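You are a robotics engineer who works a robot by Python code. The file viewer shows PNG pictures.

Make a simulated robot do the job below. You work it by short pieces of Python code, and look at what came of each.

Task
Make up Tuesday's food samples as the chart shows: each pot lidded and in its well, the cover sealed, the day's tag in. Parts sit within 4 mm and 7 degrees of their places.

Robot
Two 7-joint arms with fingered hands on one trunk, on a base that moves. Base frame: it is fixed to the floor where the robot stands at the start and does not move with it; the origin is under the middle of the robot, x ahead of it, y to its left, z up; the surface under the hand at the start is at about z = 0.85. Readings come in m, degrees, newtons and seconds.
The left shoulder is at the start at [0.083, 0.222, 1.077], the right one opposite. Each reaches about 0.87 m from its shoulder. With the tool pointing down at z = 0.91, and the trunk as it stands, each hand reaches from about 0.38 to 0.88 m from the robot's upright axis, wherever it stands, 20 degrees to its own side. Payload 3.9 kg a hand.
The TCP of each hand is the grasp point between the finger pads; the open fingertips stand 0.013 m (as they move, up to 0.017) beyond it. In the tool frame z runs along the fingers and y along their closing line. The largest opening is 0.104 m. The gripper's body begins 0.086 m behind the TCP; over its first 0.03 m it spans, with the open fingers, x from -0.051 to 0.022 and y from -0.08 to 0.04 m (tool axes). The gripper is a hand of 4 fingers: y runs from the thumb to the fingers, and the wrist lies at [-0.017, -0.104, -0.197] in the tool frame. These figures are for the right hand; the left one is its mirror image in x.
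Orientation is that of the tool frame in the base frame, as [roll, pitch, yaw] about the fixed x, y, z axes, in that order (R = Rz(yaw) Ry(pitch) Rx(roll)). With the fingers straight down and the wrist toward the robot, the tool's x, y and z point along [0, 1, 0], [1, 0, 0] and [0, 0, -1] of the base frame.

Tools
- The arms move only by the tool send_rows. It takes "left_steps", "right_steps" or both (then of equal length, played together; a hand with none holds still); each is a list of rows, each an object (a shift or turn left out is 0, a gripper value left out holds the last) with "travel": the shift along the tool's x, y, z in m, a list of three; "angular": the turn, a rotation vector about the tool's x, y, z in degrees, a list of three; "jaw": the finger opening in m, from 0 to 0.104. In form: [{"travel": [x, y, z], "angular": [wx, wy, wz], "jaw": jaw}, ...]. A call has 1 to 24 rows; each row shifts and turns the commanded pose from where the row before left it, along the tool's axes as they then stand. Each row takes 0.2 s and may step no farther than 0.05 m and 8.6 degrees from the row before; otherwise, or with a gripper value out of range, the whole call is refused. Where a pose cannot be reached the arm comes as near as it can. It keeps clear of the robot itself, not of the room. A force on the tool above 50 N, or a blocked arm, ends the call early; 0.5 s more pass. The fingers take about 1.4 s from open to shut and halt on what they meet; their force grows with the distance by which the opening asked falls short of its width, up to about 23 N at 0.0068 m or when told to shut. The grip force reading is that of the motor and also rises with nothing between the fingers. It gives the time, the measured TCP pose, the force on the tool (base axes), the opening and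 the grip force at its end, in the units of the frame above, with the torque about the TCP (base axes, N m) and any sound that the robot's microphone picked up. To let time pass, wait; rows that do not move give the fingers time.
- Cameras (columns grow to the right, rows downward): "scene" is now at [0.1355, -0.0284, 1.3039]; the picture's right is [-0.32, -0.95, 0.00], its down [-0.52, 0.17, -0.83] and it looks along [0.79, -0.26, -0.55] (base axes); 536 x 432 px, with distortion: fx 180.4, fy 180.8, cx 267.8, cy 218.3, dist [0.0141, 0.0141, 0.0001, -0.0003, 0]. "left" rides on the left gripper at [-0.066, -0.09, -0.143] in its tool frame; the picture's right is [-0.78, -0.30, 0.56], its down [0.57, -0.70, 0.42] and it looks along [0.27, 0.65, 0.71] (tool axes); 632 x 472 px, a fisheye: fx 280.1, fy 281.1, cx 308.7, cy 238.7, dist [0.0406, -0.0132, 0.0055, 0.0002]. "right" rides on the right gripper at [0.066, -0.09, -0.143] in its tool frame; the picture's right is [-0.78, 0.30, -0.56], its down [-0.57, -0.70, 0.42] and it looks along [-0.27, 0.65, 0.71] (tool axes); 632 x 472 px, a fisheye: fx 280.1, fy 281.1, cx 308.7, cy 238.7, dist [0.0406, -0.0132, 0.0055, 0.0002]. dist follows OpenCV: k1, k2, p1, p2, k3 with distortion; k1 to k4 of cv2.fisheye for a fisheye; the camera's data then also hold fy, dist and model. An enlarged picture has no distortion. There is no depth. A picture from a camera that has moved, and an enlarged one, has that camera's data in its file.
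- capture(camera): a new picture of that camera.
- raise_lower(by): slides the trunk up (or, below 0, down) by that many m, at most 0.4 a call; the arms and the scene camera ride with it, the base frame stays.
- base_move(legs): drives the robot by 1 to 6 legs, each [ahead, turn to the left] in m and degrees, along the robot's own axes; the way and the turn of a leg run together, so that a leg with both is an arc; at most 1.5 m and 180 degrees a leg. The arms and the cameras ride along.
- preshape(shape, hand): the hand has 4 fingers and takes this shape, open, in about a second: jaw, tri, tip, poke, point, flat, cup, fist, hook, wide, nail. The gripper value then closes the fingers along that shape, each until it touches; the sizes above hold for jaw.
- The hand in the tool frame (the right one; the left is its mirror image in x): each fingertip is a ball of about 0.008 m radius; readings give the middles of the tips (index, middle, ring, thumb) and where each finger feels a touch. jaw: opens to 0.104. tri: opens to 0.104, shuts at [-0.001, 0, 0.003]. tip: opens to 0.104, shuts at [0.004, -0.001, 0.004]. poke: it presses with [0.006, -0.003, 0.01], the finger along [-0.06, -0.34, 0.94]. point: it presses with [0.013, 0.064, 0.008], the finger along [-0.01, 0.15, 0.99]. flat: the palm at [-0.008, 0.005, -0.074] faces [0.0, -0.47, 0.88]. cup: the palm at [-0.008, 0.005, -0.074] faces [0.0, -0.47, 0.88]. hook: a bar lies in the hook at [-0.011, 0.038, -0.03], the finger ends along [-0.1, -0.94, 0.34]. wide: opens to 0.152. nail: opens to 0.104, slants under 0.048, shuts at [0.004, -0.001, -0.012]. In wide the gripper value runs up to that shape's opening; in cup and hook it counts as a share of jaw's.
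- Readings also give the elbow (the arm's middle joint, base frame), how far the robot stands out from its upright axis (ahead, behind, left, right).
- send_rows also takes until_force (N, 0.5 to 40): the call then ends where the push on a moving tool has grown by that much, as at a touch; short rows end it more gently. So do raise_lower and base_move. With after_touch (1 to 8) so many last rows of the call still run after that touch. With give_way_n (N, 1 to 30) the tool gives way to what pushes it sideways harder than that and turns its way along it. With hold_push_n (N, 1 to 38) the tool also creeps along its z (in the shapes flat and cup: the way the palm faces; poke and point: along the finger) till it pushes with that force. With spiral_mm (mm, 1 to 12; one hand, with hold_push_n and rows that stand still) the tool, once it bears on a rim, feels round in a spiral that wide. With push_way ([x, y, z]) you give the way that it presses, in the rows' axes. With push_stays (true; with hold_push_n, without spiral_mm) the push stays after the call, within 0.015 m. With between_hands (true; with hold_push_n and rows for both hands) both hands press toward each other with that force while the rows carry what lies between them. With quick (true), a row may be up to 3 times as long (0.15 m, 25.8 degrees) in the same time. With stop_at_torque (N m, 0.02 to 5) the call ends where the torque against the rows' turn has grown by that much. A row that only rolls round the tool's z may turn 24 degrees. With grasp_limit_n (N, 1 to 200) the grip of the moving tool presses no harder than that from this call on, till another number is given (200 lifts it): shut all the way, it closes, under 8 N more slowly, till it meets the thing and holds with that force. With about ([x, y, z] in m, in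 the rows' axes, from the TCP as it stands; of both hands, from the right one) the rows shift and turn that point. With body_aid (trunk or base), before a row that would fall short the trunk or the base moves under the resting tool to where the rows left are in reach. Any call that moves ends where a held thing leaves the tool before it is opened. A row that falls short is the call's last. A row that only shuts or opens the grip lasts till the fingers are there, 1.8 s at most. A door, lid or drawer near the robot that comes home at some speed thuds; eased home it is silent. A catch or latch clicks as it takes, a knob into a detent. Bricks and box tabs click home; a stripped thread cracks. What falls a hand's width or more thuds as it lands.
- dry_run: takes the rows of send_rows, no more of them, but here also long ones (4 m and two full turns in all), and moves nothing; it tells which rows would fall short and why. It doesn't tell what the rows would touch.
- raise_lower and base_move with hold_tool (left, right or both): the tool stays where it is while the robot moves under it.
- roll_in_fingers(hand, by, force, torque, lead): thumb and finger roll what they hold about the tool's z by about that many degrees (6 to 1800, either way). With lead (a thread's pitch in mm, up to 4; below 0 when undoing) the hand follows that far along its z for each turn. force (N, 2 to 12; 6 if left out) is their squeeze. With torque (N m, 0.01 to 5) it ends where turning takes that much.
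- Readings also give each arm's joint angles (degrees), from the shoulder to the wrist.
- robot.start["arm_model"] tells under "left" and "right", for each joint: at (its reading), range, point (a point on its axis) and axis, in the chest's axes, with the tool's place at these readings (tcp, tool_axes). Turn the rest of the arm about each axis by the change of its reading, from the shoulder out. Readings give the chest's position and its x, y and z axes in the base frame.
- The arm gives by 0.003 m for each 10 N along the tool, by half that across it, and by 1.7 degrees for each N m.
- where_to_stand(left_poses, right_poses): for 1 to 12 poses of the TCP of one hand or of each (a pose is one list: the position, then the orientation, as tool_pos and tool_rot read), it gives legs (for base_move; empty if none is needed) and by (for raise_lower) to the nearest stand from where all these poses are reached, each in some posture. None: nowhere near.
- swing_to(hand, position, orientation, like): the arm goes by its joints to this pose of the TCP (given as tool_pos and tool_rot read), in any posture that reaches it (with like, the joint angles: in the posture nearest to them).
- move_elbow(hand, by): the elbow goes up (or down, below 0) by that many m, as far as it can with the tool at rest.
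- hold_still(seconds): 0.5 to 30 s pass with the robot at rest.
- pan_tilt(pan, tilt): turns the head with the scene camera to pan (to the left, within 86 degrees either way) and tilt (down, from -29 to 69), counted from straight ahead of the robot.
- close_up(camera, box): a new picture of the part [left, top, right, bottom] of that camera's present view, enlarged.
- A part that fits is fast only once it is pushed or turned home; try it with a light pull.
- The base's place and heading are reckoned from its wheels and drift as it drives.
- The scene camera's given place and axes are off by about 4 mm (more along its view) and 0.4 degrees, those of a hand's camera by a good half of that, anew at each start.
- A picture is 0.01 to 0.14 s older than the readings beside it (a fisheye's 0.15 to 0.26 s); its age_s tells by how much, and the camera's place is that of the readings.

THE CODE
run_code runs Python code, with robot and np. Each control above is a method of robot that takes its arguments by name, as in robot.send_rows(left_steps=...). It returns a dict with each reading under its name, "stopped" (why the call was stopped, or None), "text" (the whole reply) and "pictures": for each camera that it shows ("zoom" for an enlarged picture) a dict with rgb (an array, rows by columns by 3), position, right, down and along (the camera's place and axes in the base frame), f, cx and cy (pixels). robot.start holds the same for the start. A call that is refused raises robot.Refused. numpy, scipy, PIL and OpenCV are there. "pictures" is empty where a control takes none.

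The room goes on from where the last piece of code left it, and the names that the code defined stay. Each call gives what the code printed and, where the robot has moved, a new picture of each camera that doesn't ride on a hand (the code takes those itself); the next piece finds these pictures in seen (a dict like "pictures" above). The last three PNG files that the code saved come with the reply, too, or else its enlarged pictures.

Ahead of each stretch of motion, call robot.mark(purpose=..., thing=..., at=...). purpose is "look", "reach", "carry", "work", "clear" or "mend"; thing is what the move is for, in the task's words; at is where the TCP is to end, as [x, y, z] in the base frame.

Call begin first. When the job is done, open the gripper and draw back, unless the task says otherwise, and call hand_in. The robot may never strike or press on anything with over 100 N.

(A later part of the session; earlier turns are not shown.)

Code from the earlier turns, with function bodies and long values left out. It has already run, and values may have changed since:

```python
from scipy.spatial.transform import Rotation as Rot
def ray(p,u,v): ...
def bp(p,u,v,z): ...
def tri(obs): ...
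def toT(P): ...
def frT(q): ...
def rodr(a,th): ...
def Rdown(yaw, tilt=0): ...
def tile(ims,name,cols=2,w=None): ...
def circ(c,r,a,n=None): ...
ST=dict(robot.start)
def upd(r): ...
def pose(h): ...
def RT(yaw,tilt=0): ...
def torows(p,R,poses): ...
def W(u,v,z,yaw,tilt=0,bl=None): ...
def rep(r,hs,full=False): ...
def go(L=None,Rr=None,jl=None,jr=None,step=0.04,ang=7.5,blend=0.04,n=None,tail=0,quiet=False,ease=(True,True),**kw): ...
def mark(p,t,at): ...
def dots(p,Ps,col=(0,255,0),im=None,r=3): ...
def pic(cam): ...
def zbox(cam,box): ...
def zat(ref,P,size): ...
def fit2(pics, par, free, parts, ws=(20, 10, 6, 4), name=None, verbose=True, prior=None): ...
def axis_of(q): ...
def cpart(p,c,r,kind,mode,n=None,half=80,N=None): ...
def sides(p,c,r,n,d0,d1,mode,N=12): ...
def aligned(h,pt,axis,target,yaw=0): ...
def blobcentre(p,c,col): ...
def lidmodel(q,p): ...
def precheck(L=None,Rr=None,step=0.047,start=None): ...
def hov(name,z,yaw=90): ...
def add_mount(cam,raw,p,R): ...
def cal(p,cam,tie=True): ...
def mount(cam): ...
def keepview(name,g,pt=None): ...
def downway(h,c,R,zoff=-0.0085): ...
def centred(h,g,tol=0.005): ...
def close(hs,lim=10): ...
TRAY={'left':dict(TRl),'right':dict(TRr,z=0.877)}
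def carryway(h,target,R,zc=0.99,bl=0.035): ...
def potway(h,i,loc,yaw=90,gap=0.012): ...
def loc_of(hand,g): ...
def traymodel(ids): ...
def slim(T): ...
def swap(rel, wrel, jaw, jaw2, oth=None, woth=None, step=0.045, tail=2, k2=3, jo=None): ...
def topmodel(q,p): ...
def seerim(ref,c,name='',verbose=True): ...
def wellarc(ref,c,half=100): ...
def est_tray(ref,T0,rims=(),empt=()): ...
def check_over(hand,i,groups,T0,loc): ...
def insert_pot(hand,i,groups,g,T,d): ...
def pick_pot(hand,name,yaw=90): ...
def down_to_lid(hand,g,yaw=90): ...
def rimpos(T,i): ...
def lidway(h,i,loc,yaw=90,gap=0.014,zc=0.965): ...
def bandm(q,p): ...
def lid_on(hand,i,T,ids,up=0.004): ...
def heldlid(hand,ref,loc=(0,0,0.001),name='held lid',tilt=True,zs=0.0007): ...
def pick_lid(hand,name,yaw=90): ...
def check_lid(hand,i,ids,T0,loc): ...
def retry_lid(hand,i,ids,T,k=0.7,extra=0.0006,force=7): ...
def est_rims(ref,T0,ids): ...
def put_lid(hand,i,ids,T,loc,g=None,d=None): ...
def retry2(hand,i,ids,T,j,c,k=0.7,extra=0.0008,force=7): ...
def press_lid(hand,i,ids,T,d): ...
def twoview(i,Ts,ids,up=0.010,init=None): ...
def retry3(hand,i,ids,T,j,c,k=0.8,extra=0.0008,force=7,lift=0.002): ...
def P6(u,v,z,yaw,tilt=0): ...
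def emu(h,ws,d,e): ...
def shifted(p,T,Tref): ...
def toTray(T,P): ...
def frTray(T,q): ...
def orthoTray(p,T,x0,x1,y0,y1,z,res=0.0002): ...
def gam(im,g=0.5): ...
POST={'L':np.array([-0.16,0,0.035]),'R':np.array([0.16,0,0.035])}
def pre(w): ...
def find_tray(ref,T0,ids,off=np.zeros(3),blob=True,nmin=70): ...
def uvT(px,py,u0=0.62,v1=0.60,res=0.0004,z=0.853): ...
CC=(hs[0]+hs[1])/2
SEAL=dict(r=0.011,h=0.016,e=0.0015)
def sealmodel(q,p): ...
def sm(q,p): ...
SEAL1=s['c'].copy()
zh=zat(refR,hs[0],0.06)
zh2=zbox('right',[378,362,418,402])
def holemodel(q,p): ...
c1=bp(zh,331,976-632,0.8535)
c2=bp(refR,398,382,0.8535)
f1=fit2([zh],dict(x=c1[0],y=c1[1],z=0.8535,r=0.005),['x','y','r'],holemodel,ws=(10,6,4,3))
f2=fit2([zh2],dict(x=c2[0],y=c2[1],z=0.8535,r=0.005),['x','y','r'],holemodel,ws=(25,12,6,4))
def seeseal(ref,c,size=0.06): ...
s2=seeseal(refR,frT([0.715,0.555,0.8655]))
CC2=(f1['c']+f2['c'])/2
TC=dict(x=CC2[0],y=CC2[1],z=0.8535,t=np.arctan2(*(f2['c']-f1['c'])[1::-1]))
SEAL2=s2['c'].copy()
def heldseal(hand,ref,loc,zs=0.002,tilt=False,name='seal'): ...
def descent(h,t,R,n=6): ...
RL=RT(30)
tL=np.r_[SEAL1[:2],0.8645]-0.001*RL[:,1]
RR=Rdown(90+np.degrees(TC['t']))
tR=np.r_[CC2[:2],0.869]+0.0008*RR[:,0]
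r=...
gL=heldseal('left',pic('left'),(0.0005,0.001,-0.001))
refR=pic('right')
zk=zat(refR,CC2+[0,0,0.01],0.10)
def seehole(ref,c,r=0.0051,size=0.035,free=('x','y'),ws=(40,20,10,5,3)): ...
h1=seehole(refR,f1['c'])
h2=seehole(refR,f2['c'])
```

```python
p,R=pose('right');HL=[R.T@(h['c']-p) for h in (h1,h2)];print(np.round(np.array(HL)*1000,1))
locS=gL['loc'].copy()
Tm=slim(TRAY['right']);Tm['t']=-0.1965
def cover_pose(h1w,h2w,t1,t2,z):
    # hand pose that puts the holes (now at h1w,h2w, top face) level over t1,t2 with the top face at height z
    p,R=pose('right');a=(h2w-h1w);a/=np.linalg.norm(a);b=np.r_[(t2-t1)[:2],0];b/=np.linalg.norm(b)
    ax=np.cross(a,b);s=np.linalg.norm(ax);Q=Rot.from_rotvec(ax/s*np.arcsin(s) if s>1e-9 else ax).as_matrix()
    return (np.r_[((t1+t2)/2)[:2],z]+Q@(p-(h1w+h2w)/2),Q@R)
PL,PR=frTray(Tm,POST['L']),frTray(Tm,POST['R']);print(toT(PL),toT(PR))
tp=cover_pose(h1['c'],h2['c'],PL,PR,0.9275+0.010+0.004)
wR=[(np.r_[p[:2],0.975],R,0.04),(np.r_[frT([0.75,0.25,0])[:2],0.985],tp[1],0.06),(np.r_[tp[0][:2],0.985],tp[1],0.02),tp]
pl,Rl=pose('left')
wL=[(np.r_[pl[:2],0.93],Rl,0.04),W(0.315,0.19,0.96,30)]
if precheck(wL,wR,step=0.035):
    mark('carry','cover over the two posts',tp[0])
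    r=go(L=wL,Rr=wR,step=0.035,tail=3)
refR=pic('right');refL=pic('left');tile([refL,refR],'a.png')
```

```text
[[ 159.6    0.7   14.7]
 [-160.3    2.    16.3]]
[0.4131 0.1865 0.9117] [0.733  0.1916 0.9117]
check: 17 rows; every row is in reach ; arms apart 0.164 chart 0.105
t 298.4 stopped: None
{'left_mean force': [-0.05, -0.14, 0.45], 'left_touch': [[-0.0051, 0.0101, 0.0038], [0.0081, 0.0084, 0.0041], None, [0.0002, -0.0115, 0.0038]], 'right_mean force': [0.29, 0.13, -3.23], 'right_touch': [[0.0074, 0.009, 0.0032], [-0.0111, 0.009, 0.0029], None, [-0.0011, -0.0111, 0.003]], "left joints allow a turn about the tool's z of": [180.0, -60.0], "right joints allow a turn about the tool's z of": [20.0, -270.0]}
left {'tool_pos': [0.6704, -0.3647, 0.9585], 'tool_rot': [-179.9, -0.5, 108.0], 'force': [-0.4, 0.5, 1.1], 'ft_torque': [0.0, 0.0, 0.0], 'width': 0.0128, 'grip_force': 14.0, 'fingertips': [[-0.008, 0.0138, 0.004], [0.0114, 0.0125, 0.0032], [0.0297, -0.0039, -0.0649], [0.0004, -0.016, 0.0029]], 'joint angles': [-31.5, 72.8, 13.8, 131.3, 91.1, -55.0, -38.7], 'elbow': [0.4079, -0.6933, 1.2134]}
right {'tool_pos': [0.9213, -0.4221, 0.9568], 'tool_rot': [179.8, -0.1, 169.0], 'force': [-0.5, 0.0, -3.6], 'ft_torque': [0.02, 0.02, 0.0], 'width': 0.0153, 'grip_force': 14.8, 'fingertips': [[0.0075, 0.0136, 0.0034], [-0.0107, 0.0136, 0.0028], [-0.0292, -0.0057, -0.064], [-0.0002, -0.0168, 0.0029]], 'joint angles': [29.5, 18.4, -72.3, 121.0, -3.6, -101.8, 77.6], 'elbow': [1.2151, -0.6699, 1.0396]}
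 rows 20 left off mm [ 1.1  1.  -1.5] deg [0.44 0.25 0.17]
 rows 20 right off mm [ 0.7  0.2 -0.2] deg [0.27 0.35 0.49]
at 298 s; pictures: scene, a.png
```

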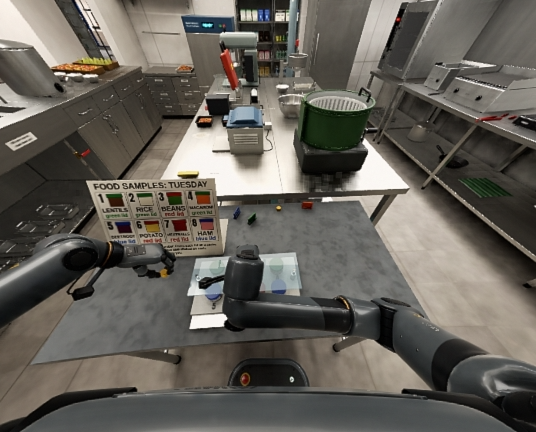

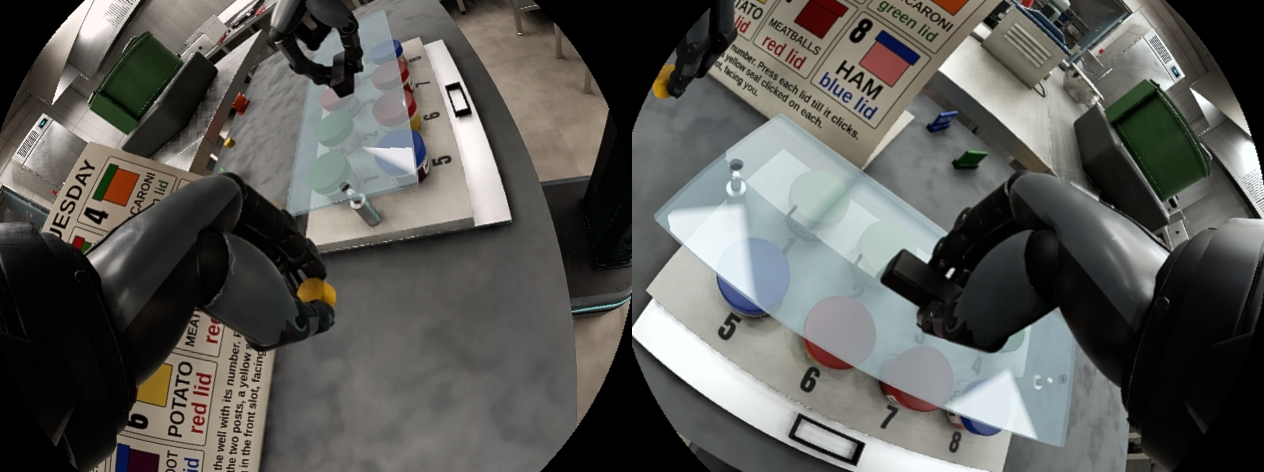

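```python
def cover_views():
    refR=pic('right');refL=pic('left');refS=pic('scene');up=np.array([0,0,0.018])
    zs=[zat(refR,PL+up,0.05),zat(refR,PR+up,0.05),zat(refL,PL+up,0.05),zat(refS,PL+up,0.07),zat(refS,PR+up,0.07),zat(refL,PR+up,0.08)]
    return refR,refL,refS,zs
refR,refL,refS,zs=cover_views()
p,R=pose('right');hw=[p+R@h for h in HL];print(hw)
tile([dots(z,hw+[PL,PR,PL+[0,0,0.016],PR+[0,0,0.016]],r=2) for z in zs],'a.png',3,1896)
```

```text
[array([ 0.7647, -0.3909,  0.9424]), array([ 1.079 , -0.4507,  0.9402])]
at 298 s; pictures: a.png
```

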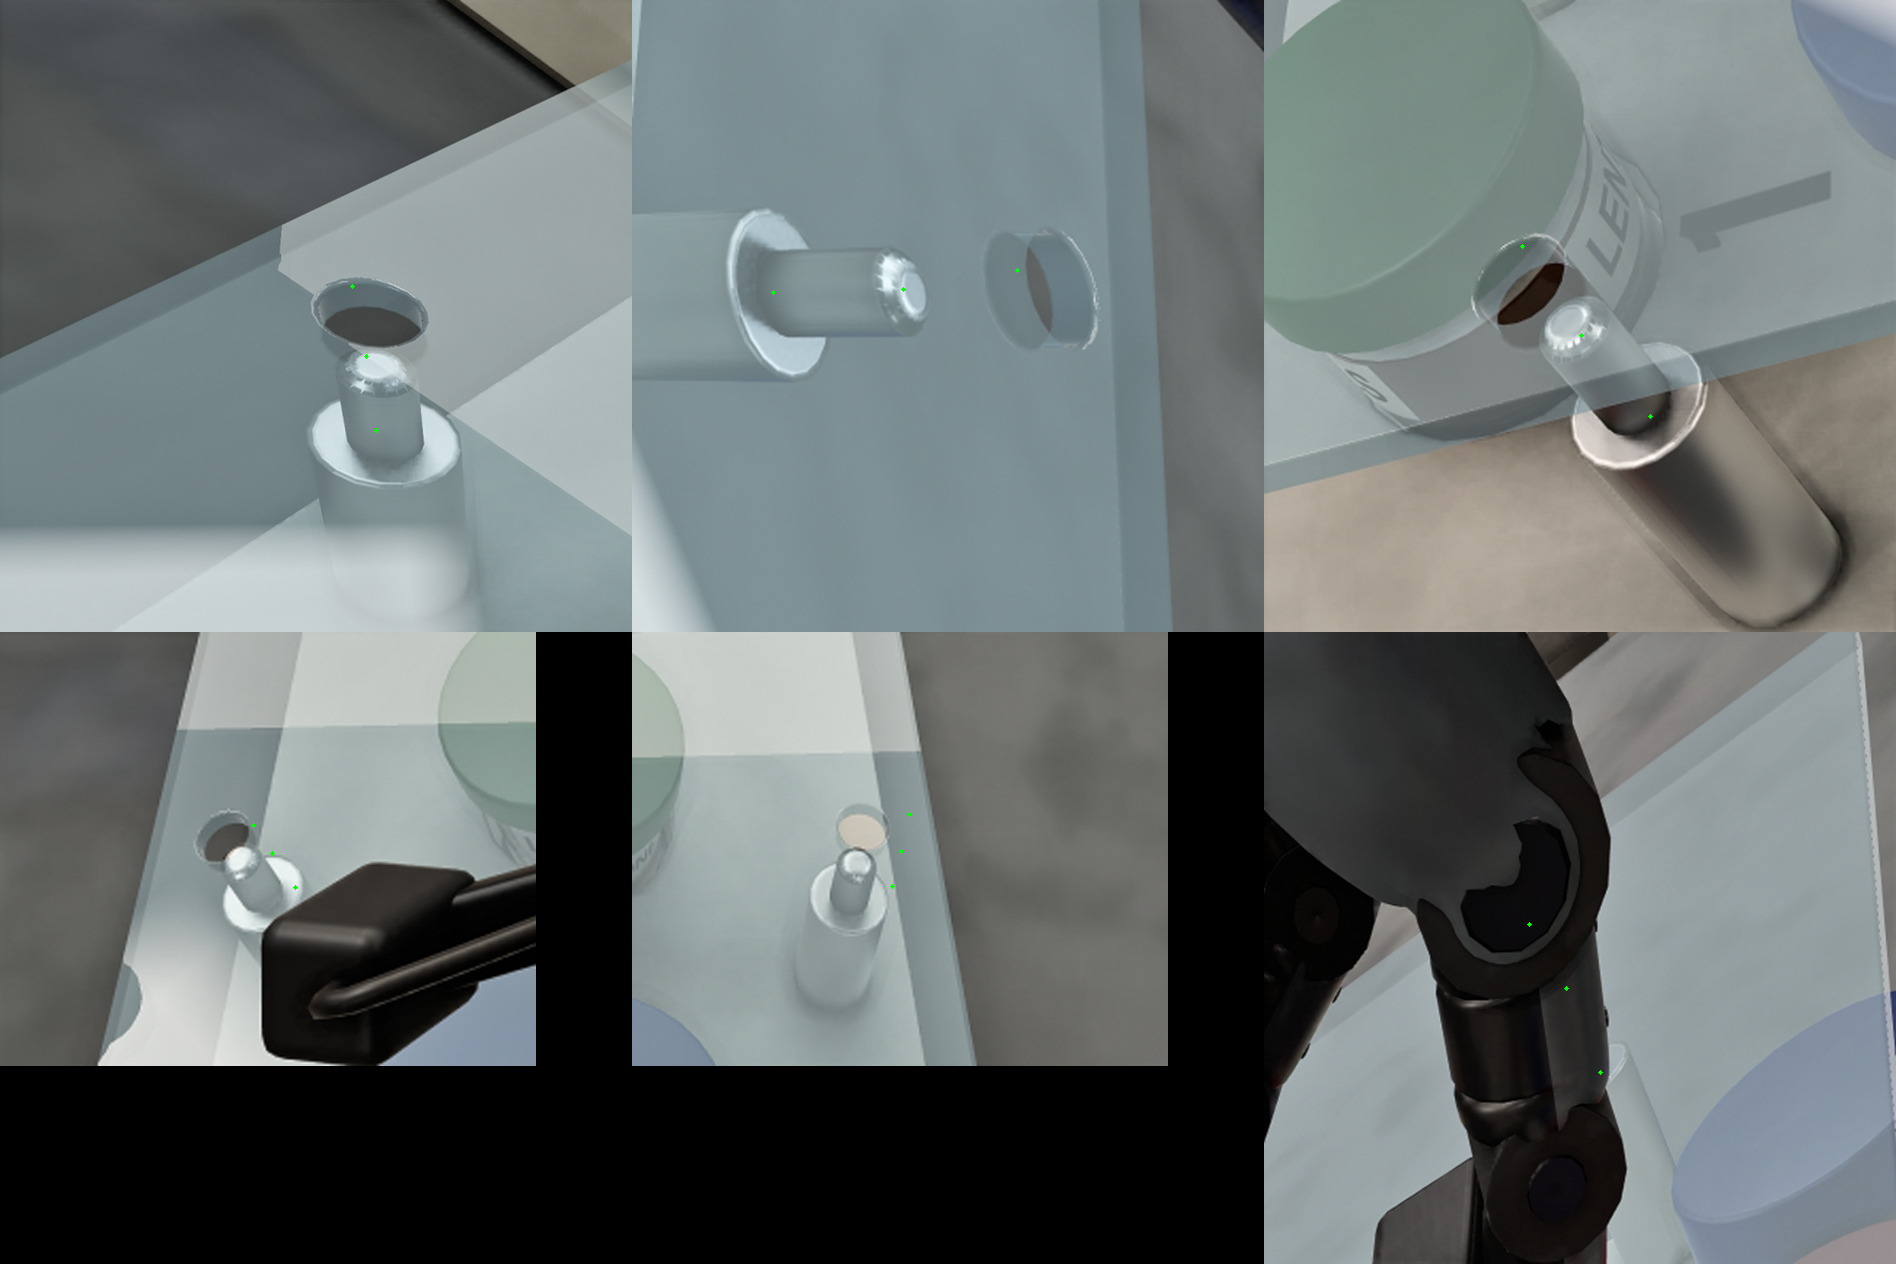

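```python
def reltri(P0,obs):
    # obs: (picture, pixel of the known point P0, pixel of the wanted point); each camera is shifted so that P0 fits
    out=[]
    for p,a,b in obs:
        o,d=ray(p,*a);e=(P0-o)-d*((P0-o)@d);q=dict(p);q['position']=p['position']+e;out.append((q,*b))
    X,res=tri(out);return X-P0,res
PT=np.array([0,0,0.0165])
dl,e=reltri(PL+PT,[(zs[0],(376,366),(370,312)),(zs[2],(303,322),(254,281)),(zs[3],(240,227),(224,203))]);print(dl*1000,e)
dr,e=reltri(PR+PT,[(zs[1],(280,287),(431,288)),(zs[4],(225,228),(230,194))]);print(dr*1000,e)
print(reltri(PL+PT,[(zs[0],(376,366),(385,440)),(zs[2],(303,322),(374,405)),(zs[3],(240,227),(263,261))]))
print(reltri(PR+PT,[(zs[1],(280,287),(145,294)),(zs[4],(225,228),(216,265))]))
```

```text
[-0.5359  0.9774  8.9903] [0.0001, 0.0001, 0.0001]
[-1.1173 -0.6905 17.2723] [0.0002, 0.0002]
(array([-0.0001, -0.    , -0.0162]), [0.0001, 0.0001, 0.0001])
(array([-0.0003, -0.0004, -0.0162]), [0.0001, 0.0001])
at 298 s; pictures: none, as the robot has not moved
```

```python
h1w,h2w=PL+PT+dl,PR+PT+dr
tp=cover_pose(h1w,h2w,PL,PR,(PL+PT)[2]+0.0062)
r=go(Rr=[tp],step=0.005,tail=2,quiet=True)
refR,refL,refS,zs=cover_views()
tile(zs[:5],'a.png',3,1896)
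```

```text
rows 4 right off mm [-1.  -1.7  0.1] deg [-0.18 -0.36 -0.41]
at 299 s; pictures: scene, a.png
```

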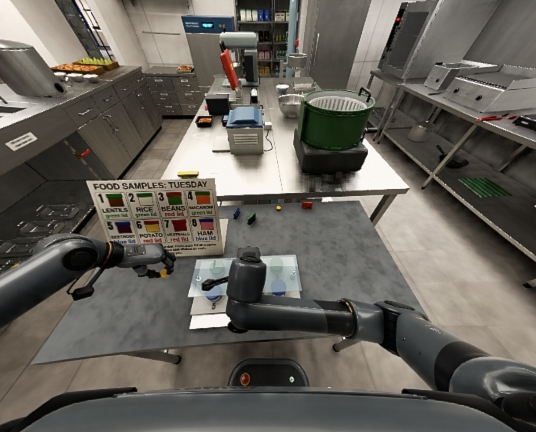

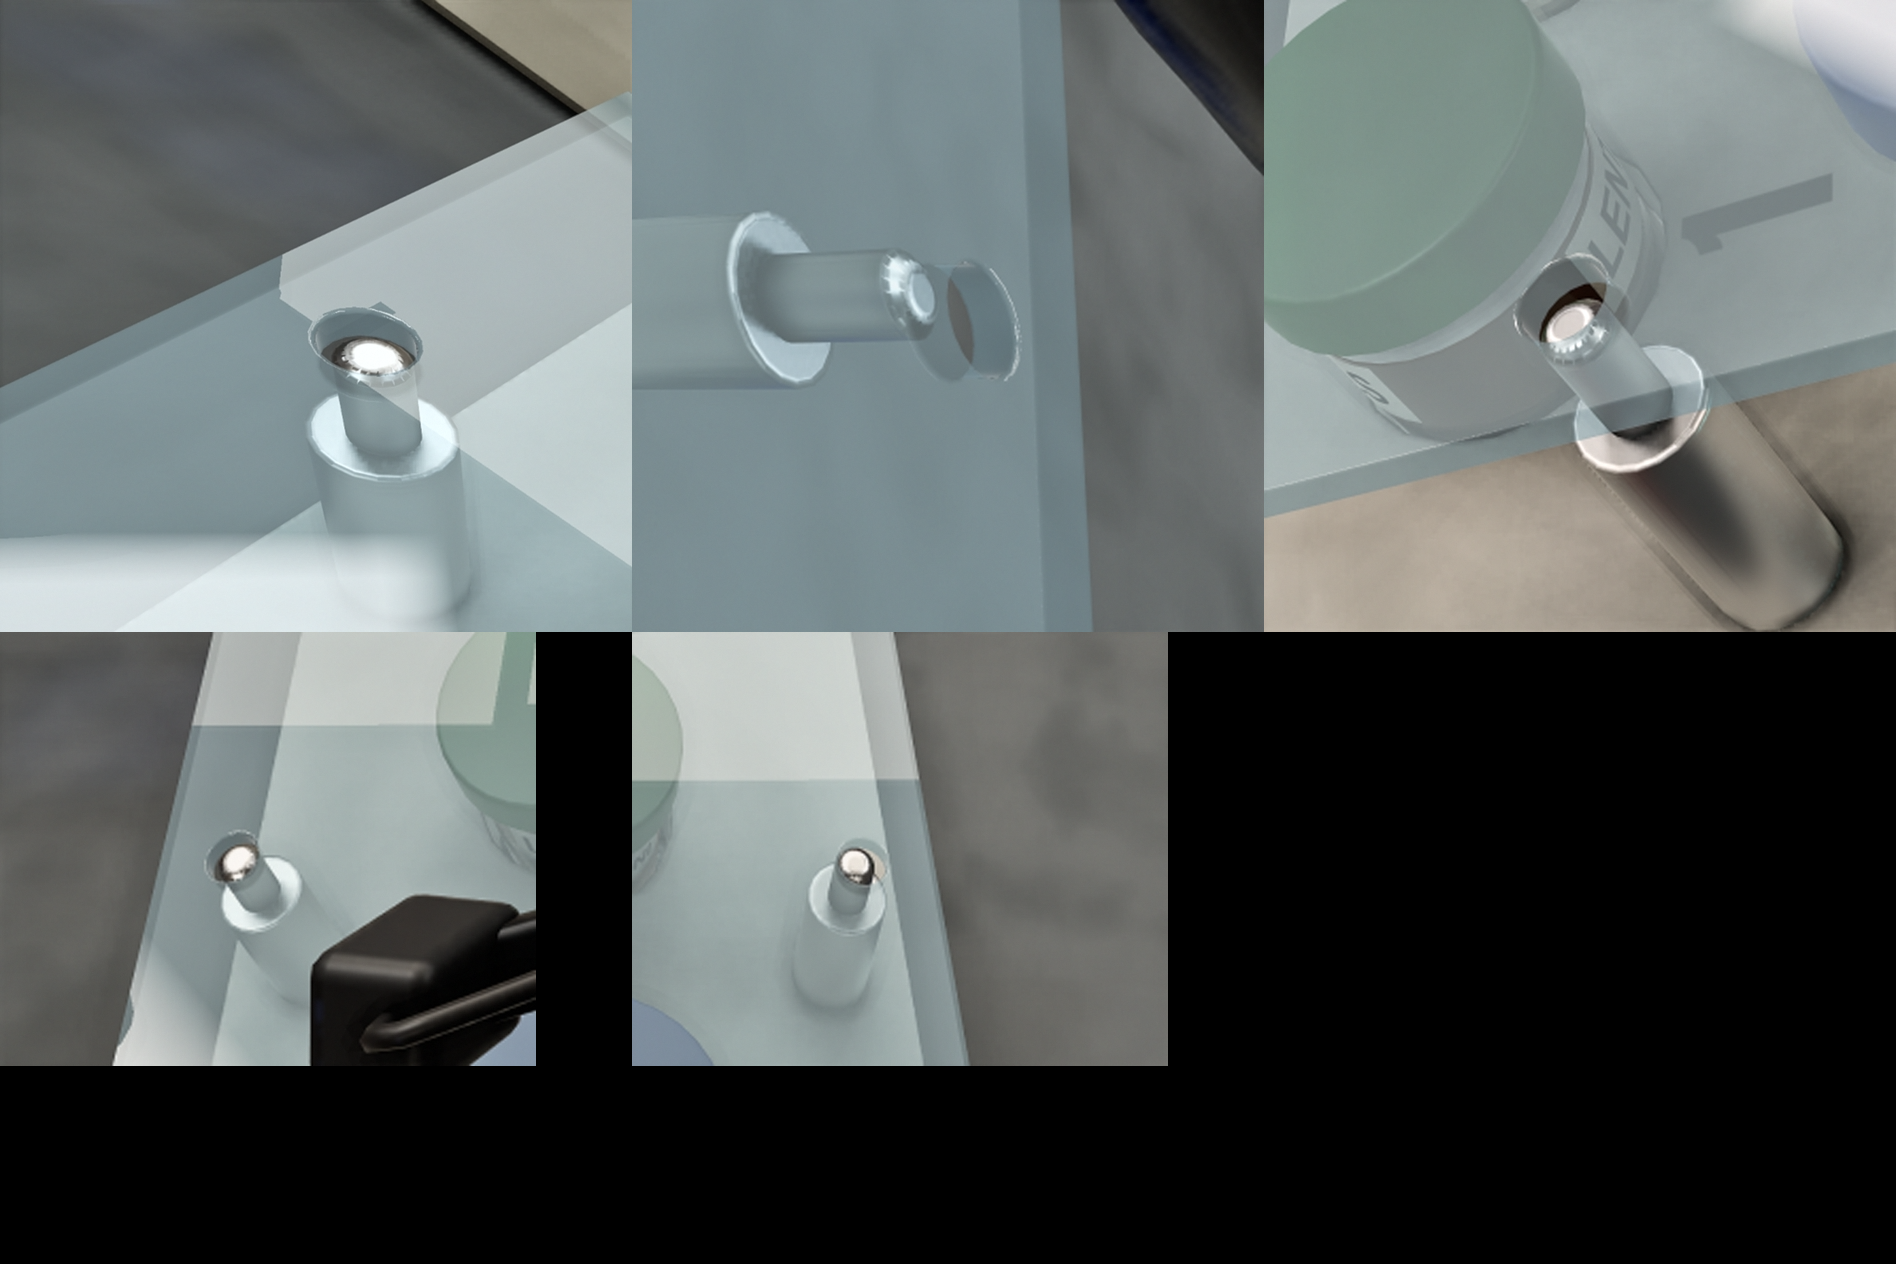

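```python
dl,e=reltri(PL+PT,[(zs[0],(375,358),(366,342)),(zs[2],(305,325),(297,296)),(zs[3],(238,228),(232,223))]);print(dl*1000,e)
dr,e=reltri(PR+PT,[(zs[1],(288,295),(352,320)),(zs[4],(224,228),(229,229))]);print(dr*1000,e)
print(ST['right_force'],ST['right_ft_torque'])
```

```text
[ 0.1006 -1.1782  4.2975] [0.0001, 0.0001, 0.0002]
[-0.8309 -2.8776  6.9016] [0.0005, 0.0005]
[-0.1, -0.3, -2.8] [0.01, 0.02, -0.01]
at 299 s; pictures: none, as the robot has not moved
```

```python
p,R=pose('right');Rn=rodr(np.array([0,0,1.]),np.radians(0.27))@R
sh=np.array([0.0004,0.0016,0])
ps=[(p+sh,Rn)]+[(p+sh-[0,0,0.003*k],Rn) for k in range(1,9)]
mark('work','cover over the two posts',p+sh-[0,0,0.018])
r=upd(robot.send_rows(right_steps=torows(p,R,ps),until_force=4.5));rep(r,['right']);print((pose('right')[0]-p)*1000)
refR,refL,refS,zs=cover_views()
tile(zs[:5],'a.png',3,1896)
```

```text
t 301.6 stopped: stopped in row 9 (right hand): the force on the tool changed by as much as was asked; the commanded pose now lies on the row's line, as far along as the tool got
{'left_touch': [[-0.0056, 0.0104, 0.004], [0.0083, 0.0089, 0.0037], None, [0.0002, -0.0112, 0.0052]], 'right_touch': [[0.0075, 0.0087, 0.0037], [-0.0111, 0.0092, 0.0029], None, [0.0003, -0.0107, 0.0029]], "right joints allow a turn about the tool's z of": [30.0, -270.0], 'stopped in row 9 (right hand)': "the force on the tool changed by as much as was asked; the commanded pose now lies on the row's line, as far along as the tool got"}
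right {'tool_pos': [0.9227, -0.4248, 0.9329], 'tool_rot': [179.8, -1.3, 169.4], 'force': [-1.2, 1.9, -1.0], 'ft_torque': [0.04, 0.02, 0.0], 'width': 0.0154, 'grip_force': 14.2, 'fingertips': [[0.0075, 0.0136, 0.0034], [-0.0107, 0.0136, 0.0028], [-0.0292, -0.0057, -0.064], [-0.0002, -0.0168, 0.0029]], 'joint angles': [27.1, 20.3, -73.4, 119.7, -5.3, -96.8, 78.5], 'elbow': [1.2255, -0.6823, 1.0378]}
[  1.2  -0.8 -17. ]
at 302 s; pictures: scene, a.png
```

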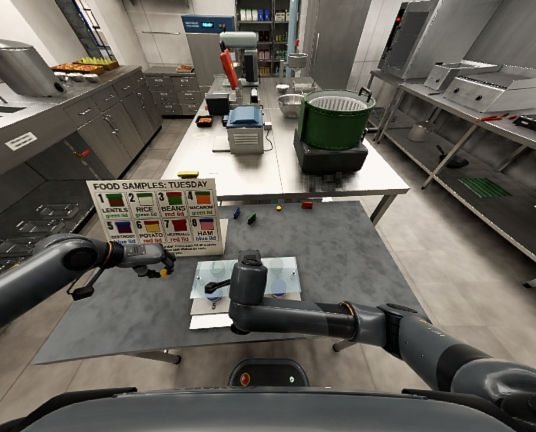

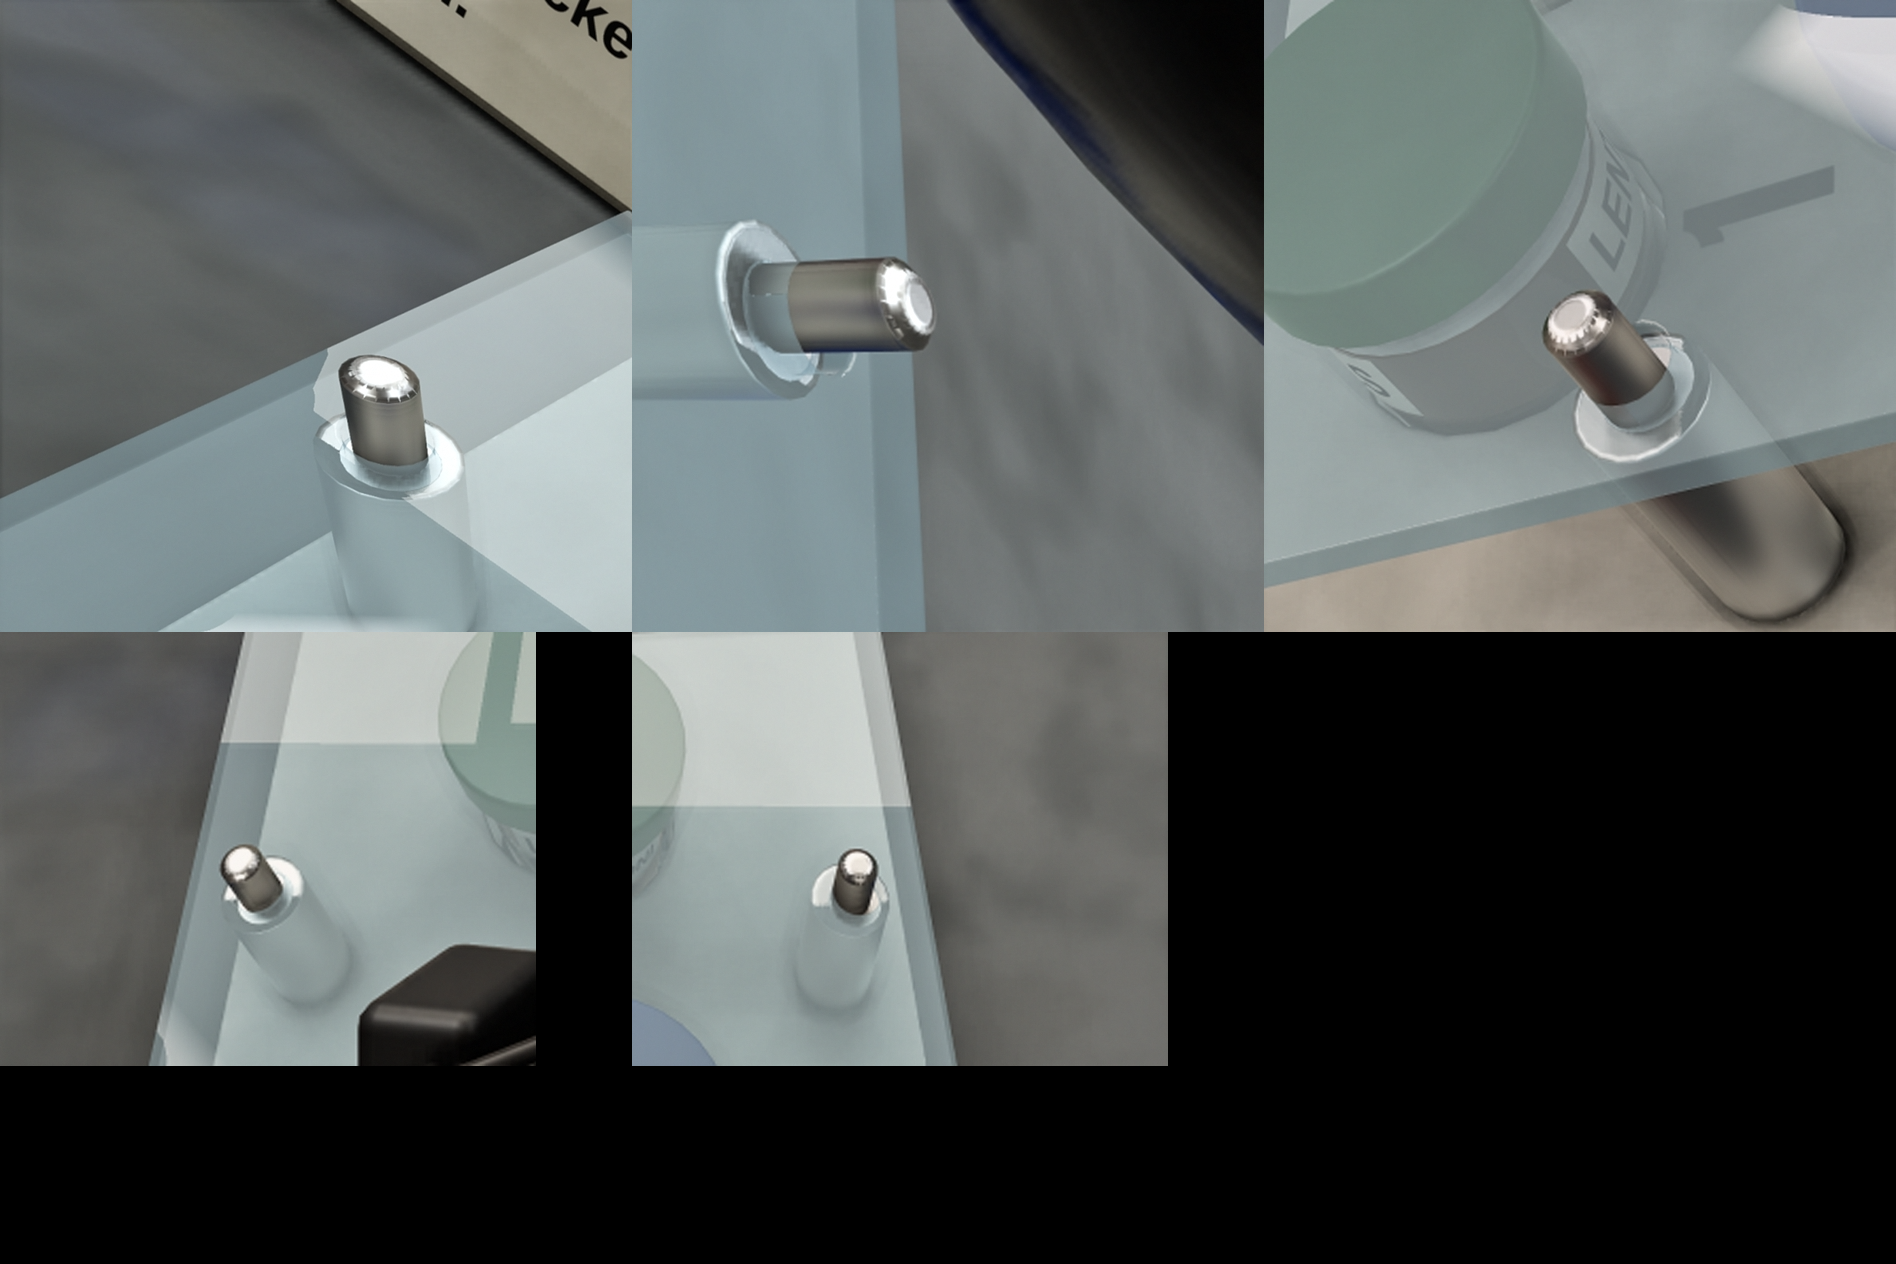

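```python
def postmodel(q,p):
    c=np.array([q['x'],q['y'],q['z']]);n=np.array([0,0,1.]);out=[]
    if q.get('pin',1): out+=sides(p,c,0.004,n,0.003,0.011,'edge',8)+[cpart(p,c-0.0018*n,0.0039,'far','edge',n,70,12)]
    out+=[cpart(p,c-0.0166*n,0.0078,'near','edge',n,80,20)]+sides(p,c,0.008,n,0.019,0.046,'edge',12)+[cpart(p,c-0.0515*n,0.008,'near','edge',n,70,16)]
    return out
def seepost(ref,c,pin=1,free=('x','y'),size=0.08,ws=(14,8,5,3)):
    z=zat(ref,c-[0,0,0.018],size);f=fit2([z],dict(x=c[0],y=c[1],z=c[2],pin=pin),list(free),postmodel,ws=ws,verbose=False);f['p']=z
    print('post',f['c'],np.round((f['c']-c)*1000,1),f['n']);return f
cL=bp(zs[2],303,320,0.9282);fL=seepost(refL,cL,free=('x','y','z'));tile(fL['ims'],'b.png',1)
gL=heldseal('left',refL,locS,zs=0.0003,tilt=True)
PINL=fL['c'].copy()
p,R=pose('right')
wR=[(np.r_[p[:2],0.975],R,0.025),(np.r_[SEAL2[:2],0.96],RT(100),0.03),(np.r_[SEAL2[:2],0.912],RT(100))]
RL=RT(30);tl=PINL+[0,0,0.015+0.016]-RL@gL['loc'];pl,_=pose('left')
wL=[(np.r_[(pl[:2]+tl[:2])/2,0.966],RL,0.03),(tl,RL)]
precheck(wL,wR)
```

```text
post [ 0.7671 -0.3893  0.9283] [ 0.5 -0.6  0.1] 69
seal top [ 0.6715 -0.3625  0.9587] in tool mm [ 1.7  1.8 -0.2] tilt [-2.  -1.6] n 46
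check: 12 rows; every row is in reach ; arms apart 0.150 chart 0.103
at 302 s; pictures: scene, b.png
```

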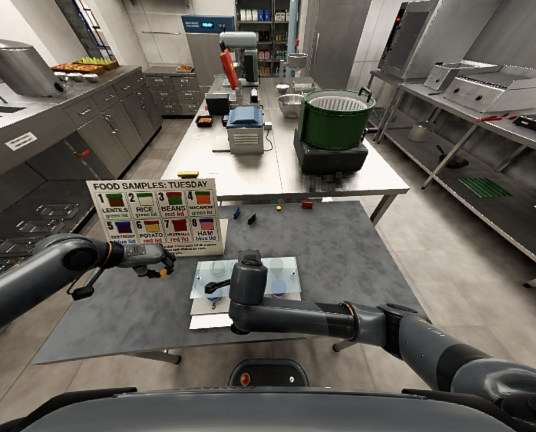

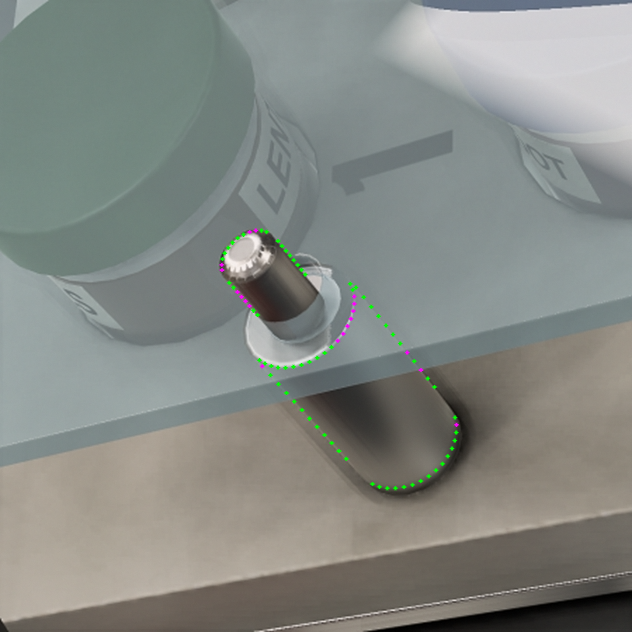

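```python
mark('carry','yellow seal to the left post',tl)
r=swap('right',wR,0.045,None,'left',wL)
def seal_views(hand,pin,loc,cams,pinvis=1,init=None):
    # post and held seal in each camera; cameras are shifted so that the post agrees, then the seal is fitted in all
    p,R=pose(hand);c=p+R@loc;ps=[];ims=[];f0=None
    for cam in cams:
        ref=pic(cam);off=np.zeros(3) if cam!='scene' else SOFF
        f=seepost(ref,pin+off,pin=pinvis,ws=(20,10,5,3) if cam==hand else (10,6,4,3),size=0.08 if cam!='scene' else 0.07);ims.append(f['ims'][0])
        if f0 is None: f0=f
        z=dict(zat(ref,c+off-[0,0,0.012],0.06));z['position']=z['position']+f0['c']-f['c'];ps.append(z)
    j=fit2(ps,dict(SEAL,x=c[0],y=c[1],z=c[2],a=0,b=0),['x','y','z'],sealmodel,ws=(20,10),verbose=False)
    j=fit2(ps,j,['x','y','z','a','b'],sealmodel,ws=(8,5,3),verbose=False)
    bot=j['c']-j['h']*axis_of(j);d=f0['c']-bot
    print('pin - seal mouth mm',np.round(d*1000,1),'tilt',np.round(np.degrees([j['a'],j['b']]),1),'n',j['n'],'loc',np.round(R.T@(j['c']-p)*1000,1))
    tile(ims+j['ims'],'a.png',len(cams));return j,bot,d,f0
SOFF=np.array([-0.0062,0.0022,-0.004])
j,bot,d,f0=seal_views('left',PINL,gL['loc'],['left','scene'])
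```

```text
t 306.5 stopped: None
{'left_mean force': [0.03, 0.11, -0.55], 'left_touch': [[-0.0048, 0.0086, 0.0036], [0.0077, 0.0084, 0.0039], None, [-0.0002, -0.0099, 0.0044]], 'right_mean force': [0.17, -0.38, 0.17], "left joints allow a turn about the tool's z of": [200.0, -10.0], "right joints allow a turn about the tool's z of": [40.0, -20.0]}
right {'tool_pos': [1.1342, -0.0926, 0.9124], 'tool_rot': [180.0, -0.2, 177.8], 'force': [0.3, -0.1, -0.2], 'ft_torque': [-0.04, 0.01, 0.0], 'width': 0.0452, 'grip_force': 0.0, 'fingertips': [[0.0104, 0.0298, 0.004], [-0.0113, 0.0303, 0.0043], [-0.0295, -0.007, -0.054], [0.0004, -0.032, 0.0029]], 'joint angles': [59.8, 13.6, -51.7, 44.1, 37.1, -48.3, 31.1], 'elbow': [1.188, -0.544, 1.1563]}
left {'tool_pos': [0.7672, -0.3918, 0.9604], 'tool_rot': [179.9, -0.2, 108.1], 'force': [0.1, -0.6, 0.0], 'ft_torque': [0.02, 0.03, 0.02], 'width': 0.0121, 'grip_force': 14.2, 'fingertips': [[-0.008, 0.0138, 0.004], [0.011, 0.0119, 0.0039], [0.0297, -0.0039, -0.0649], [0.0004, -0.016, 0.0029]], 'joint angles': [-19.6, 74.5, -5.1, 141.3, 72.4, -50.1, -16.8], 'elbow': [0.4159, -0.6545, 1.2046]}
 rows 13 right off mm [0.8 1.7 0.4]
 rows 13 left off mm [ 1.3 -0.4  1.3]
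post [ 0.7664 -0.3891  0.9283] [-0.7  0.2  0. ] 57
post [ 0.7593 -0.3855  0.9243] [-1.6  1.6  0. ] 29
pin - seal mouth mm [ -2.2   0.4 -16.1] tilt [0.1 2.5] n 71 loc [2.4 2.3 0. ]
at 307 s; pictures: scene, a.png
```

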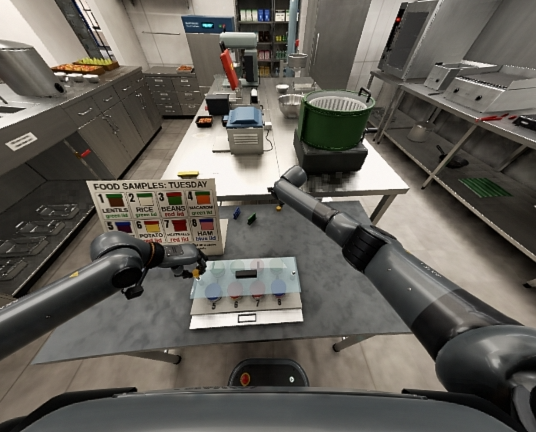

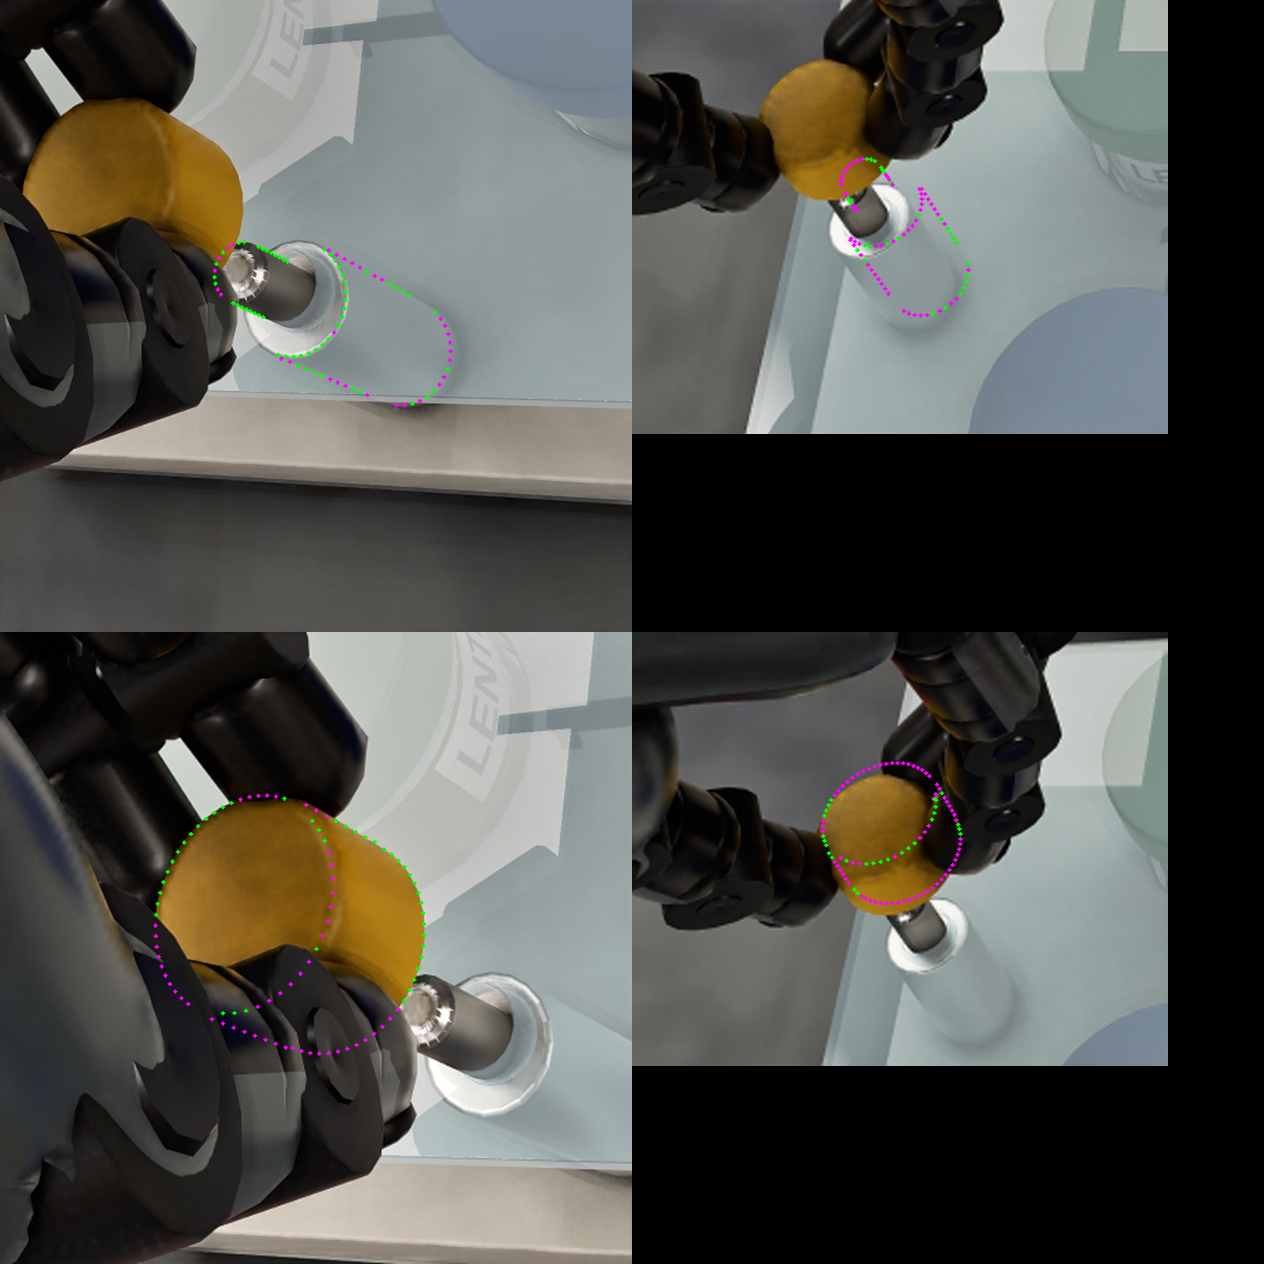

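```python
refS=pic('scene');z=zat(refS,PINL+SOFF-[0,0,0.018],0.07)
X=bp(z,238,221,PINL[2]-0.0165+SOFF[2]);SOFF=np.r_[X[:2]-PINL[:2],SOFF[2]];print(SOFF)
j,bot,d,f0=seal_views('left',PINL,gL['loc'],['left','scene'])
```

```text
[-0.0101  0.0017 -0.004 ]
post [ 0.7664 -0.3891  0.9283] [-0.7  0.2  0. ] 58
post [ 0.7565 -0.3873  0.9243] [-0.5  0.3  0. ] 71
pin - seal mouth mm [ -3.4  -1.  -14.3] tilt [-1.9 -1.5] n 91 loc [2.5 2.9 1.9]
at 307 s; pictures: a.png
```

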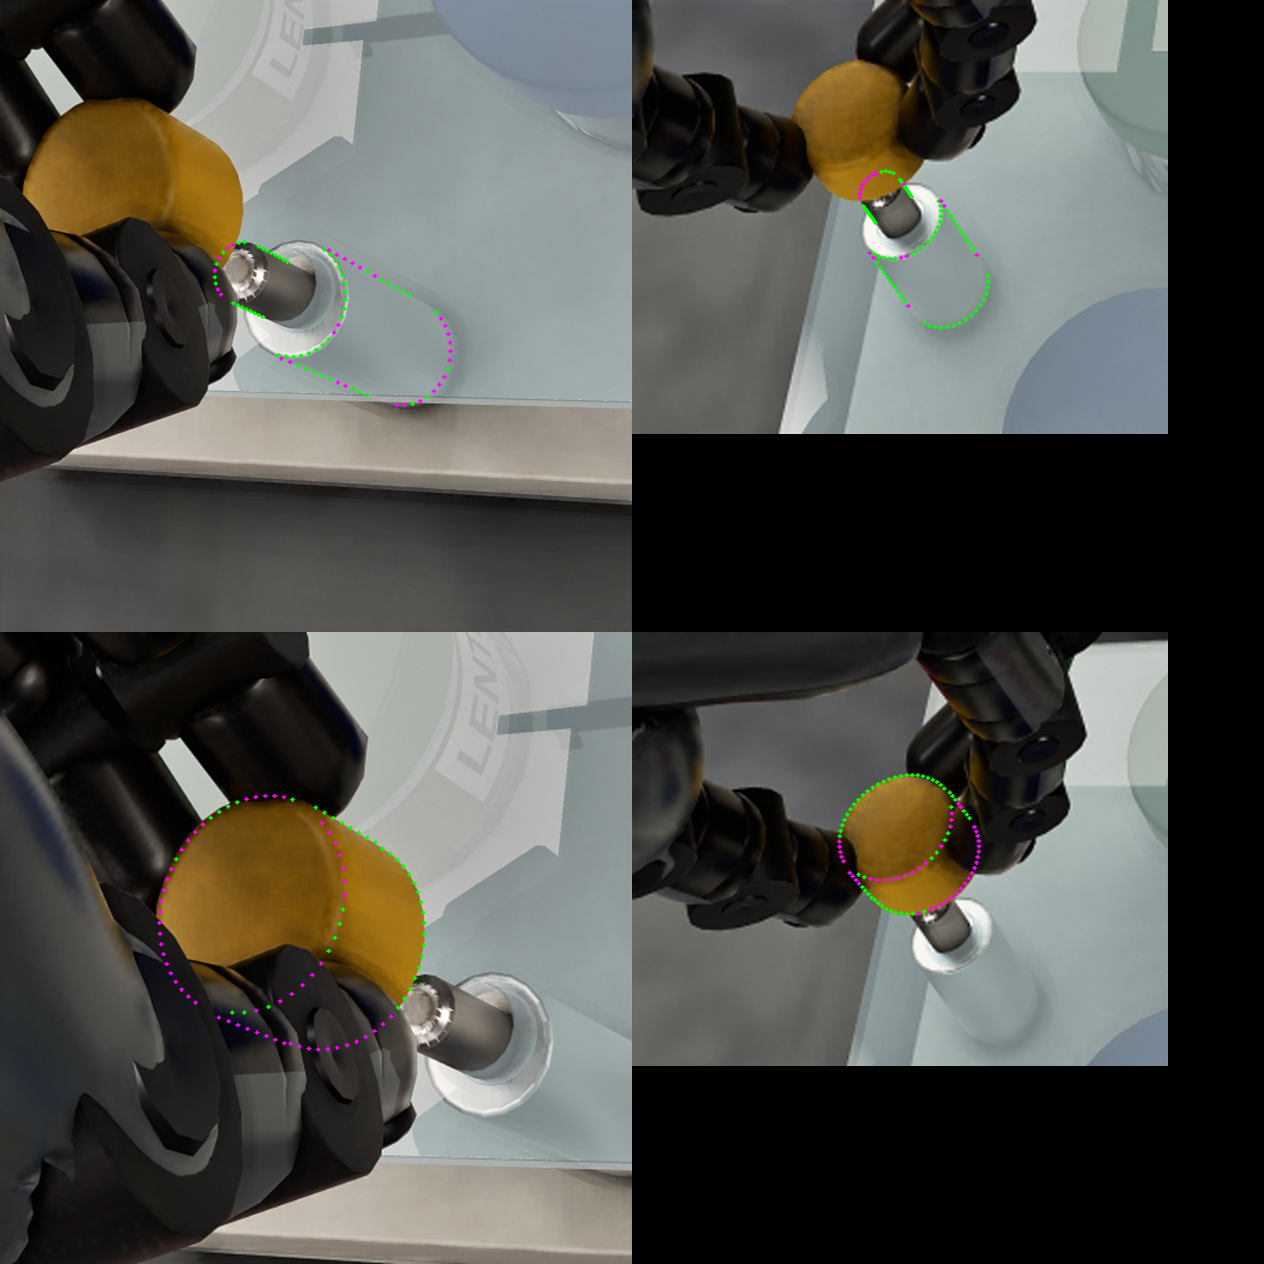

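```python
locS=pose('left')[1].T@(j['c']-pose('left')[0]);PINL=f0['c'].copy()
ax=np.array([j['a']*0.6,j['b']*0.6,1]);ax/=np.linalg.norm(ax)
tp=aligned('left',bot,ax,bot+d*[0.8,0.8,1]+[0,0,0.0035])
print(robot.dry_run(left_steps=torows(*pose('left'),[tp,(tp[0]-[0,0,0.022],tp[1])]))['text'][:200])
go(L=[tp],step=0.006,tail=2,quiet=True)
j,bot,d,f0=seal_views('left',PINL,locS,['left','scene'],pinvis=0)
```

```text
every row is in reach
left fingertips at the last pose, as now bent (base frame): [[0.78, -0.396, 0.923], [0.772, -0.378, 0.923], [0.752, -0.364, 0.991], [0.749, -0.397, 0.925]]
 rows 4 left off mm [-1.   0.4 -0.2] deg [-0.18  0.22 -0.  ]
post [ 0.7664 -0.3883  0.9283] [-0.   0.8  0. ] 41
post [ 0.7567 -0.3874  0.9243] [0.4 0.1 0. ] 52
pin - seal mouth mm [ 0.5  0.2 -3.3] tilt [-0.3 -0.4] n 93 loc [2.5 3.  1.8]
at 307 s; pictures: scene, a.png
```

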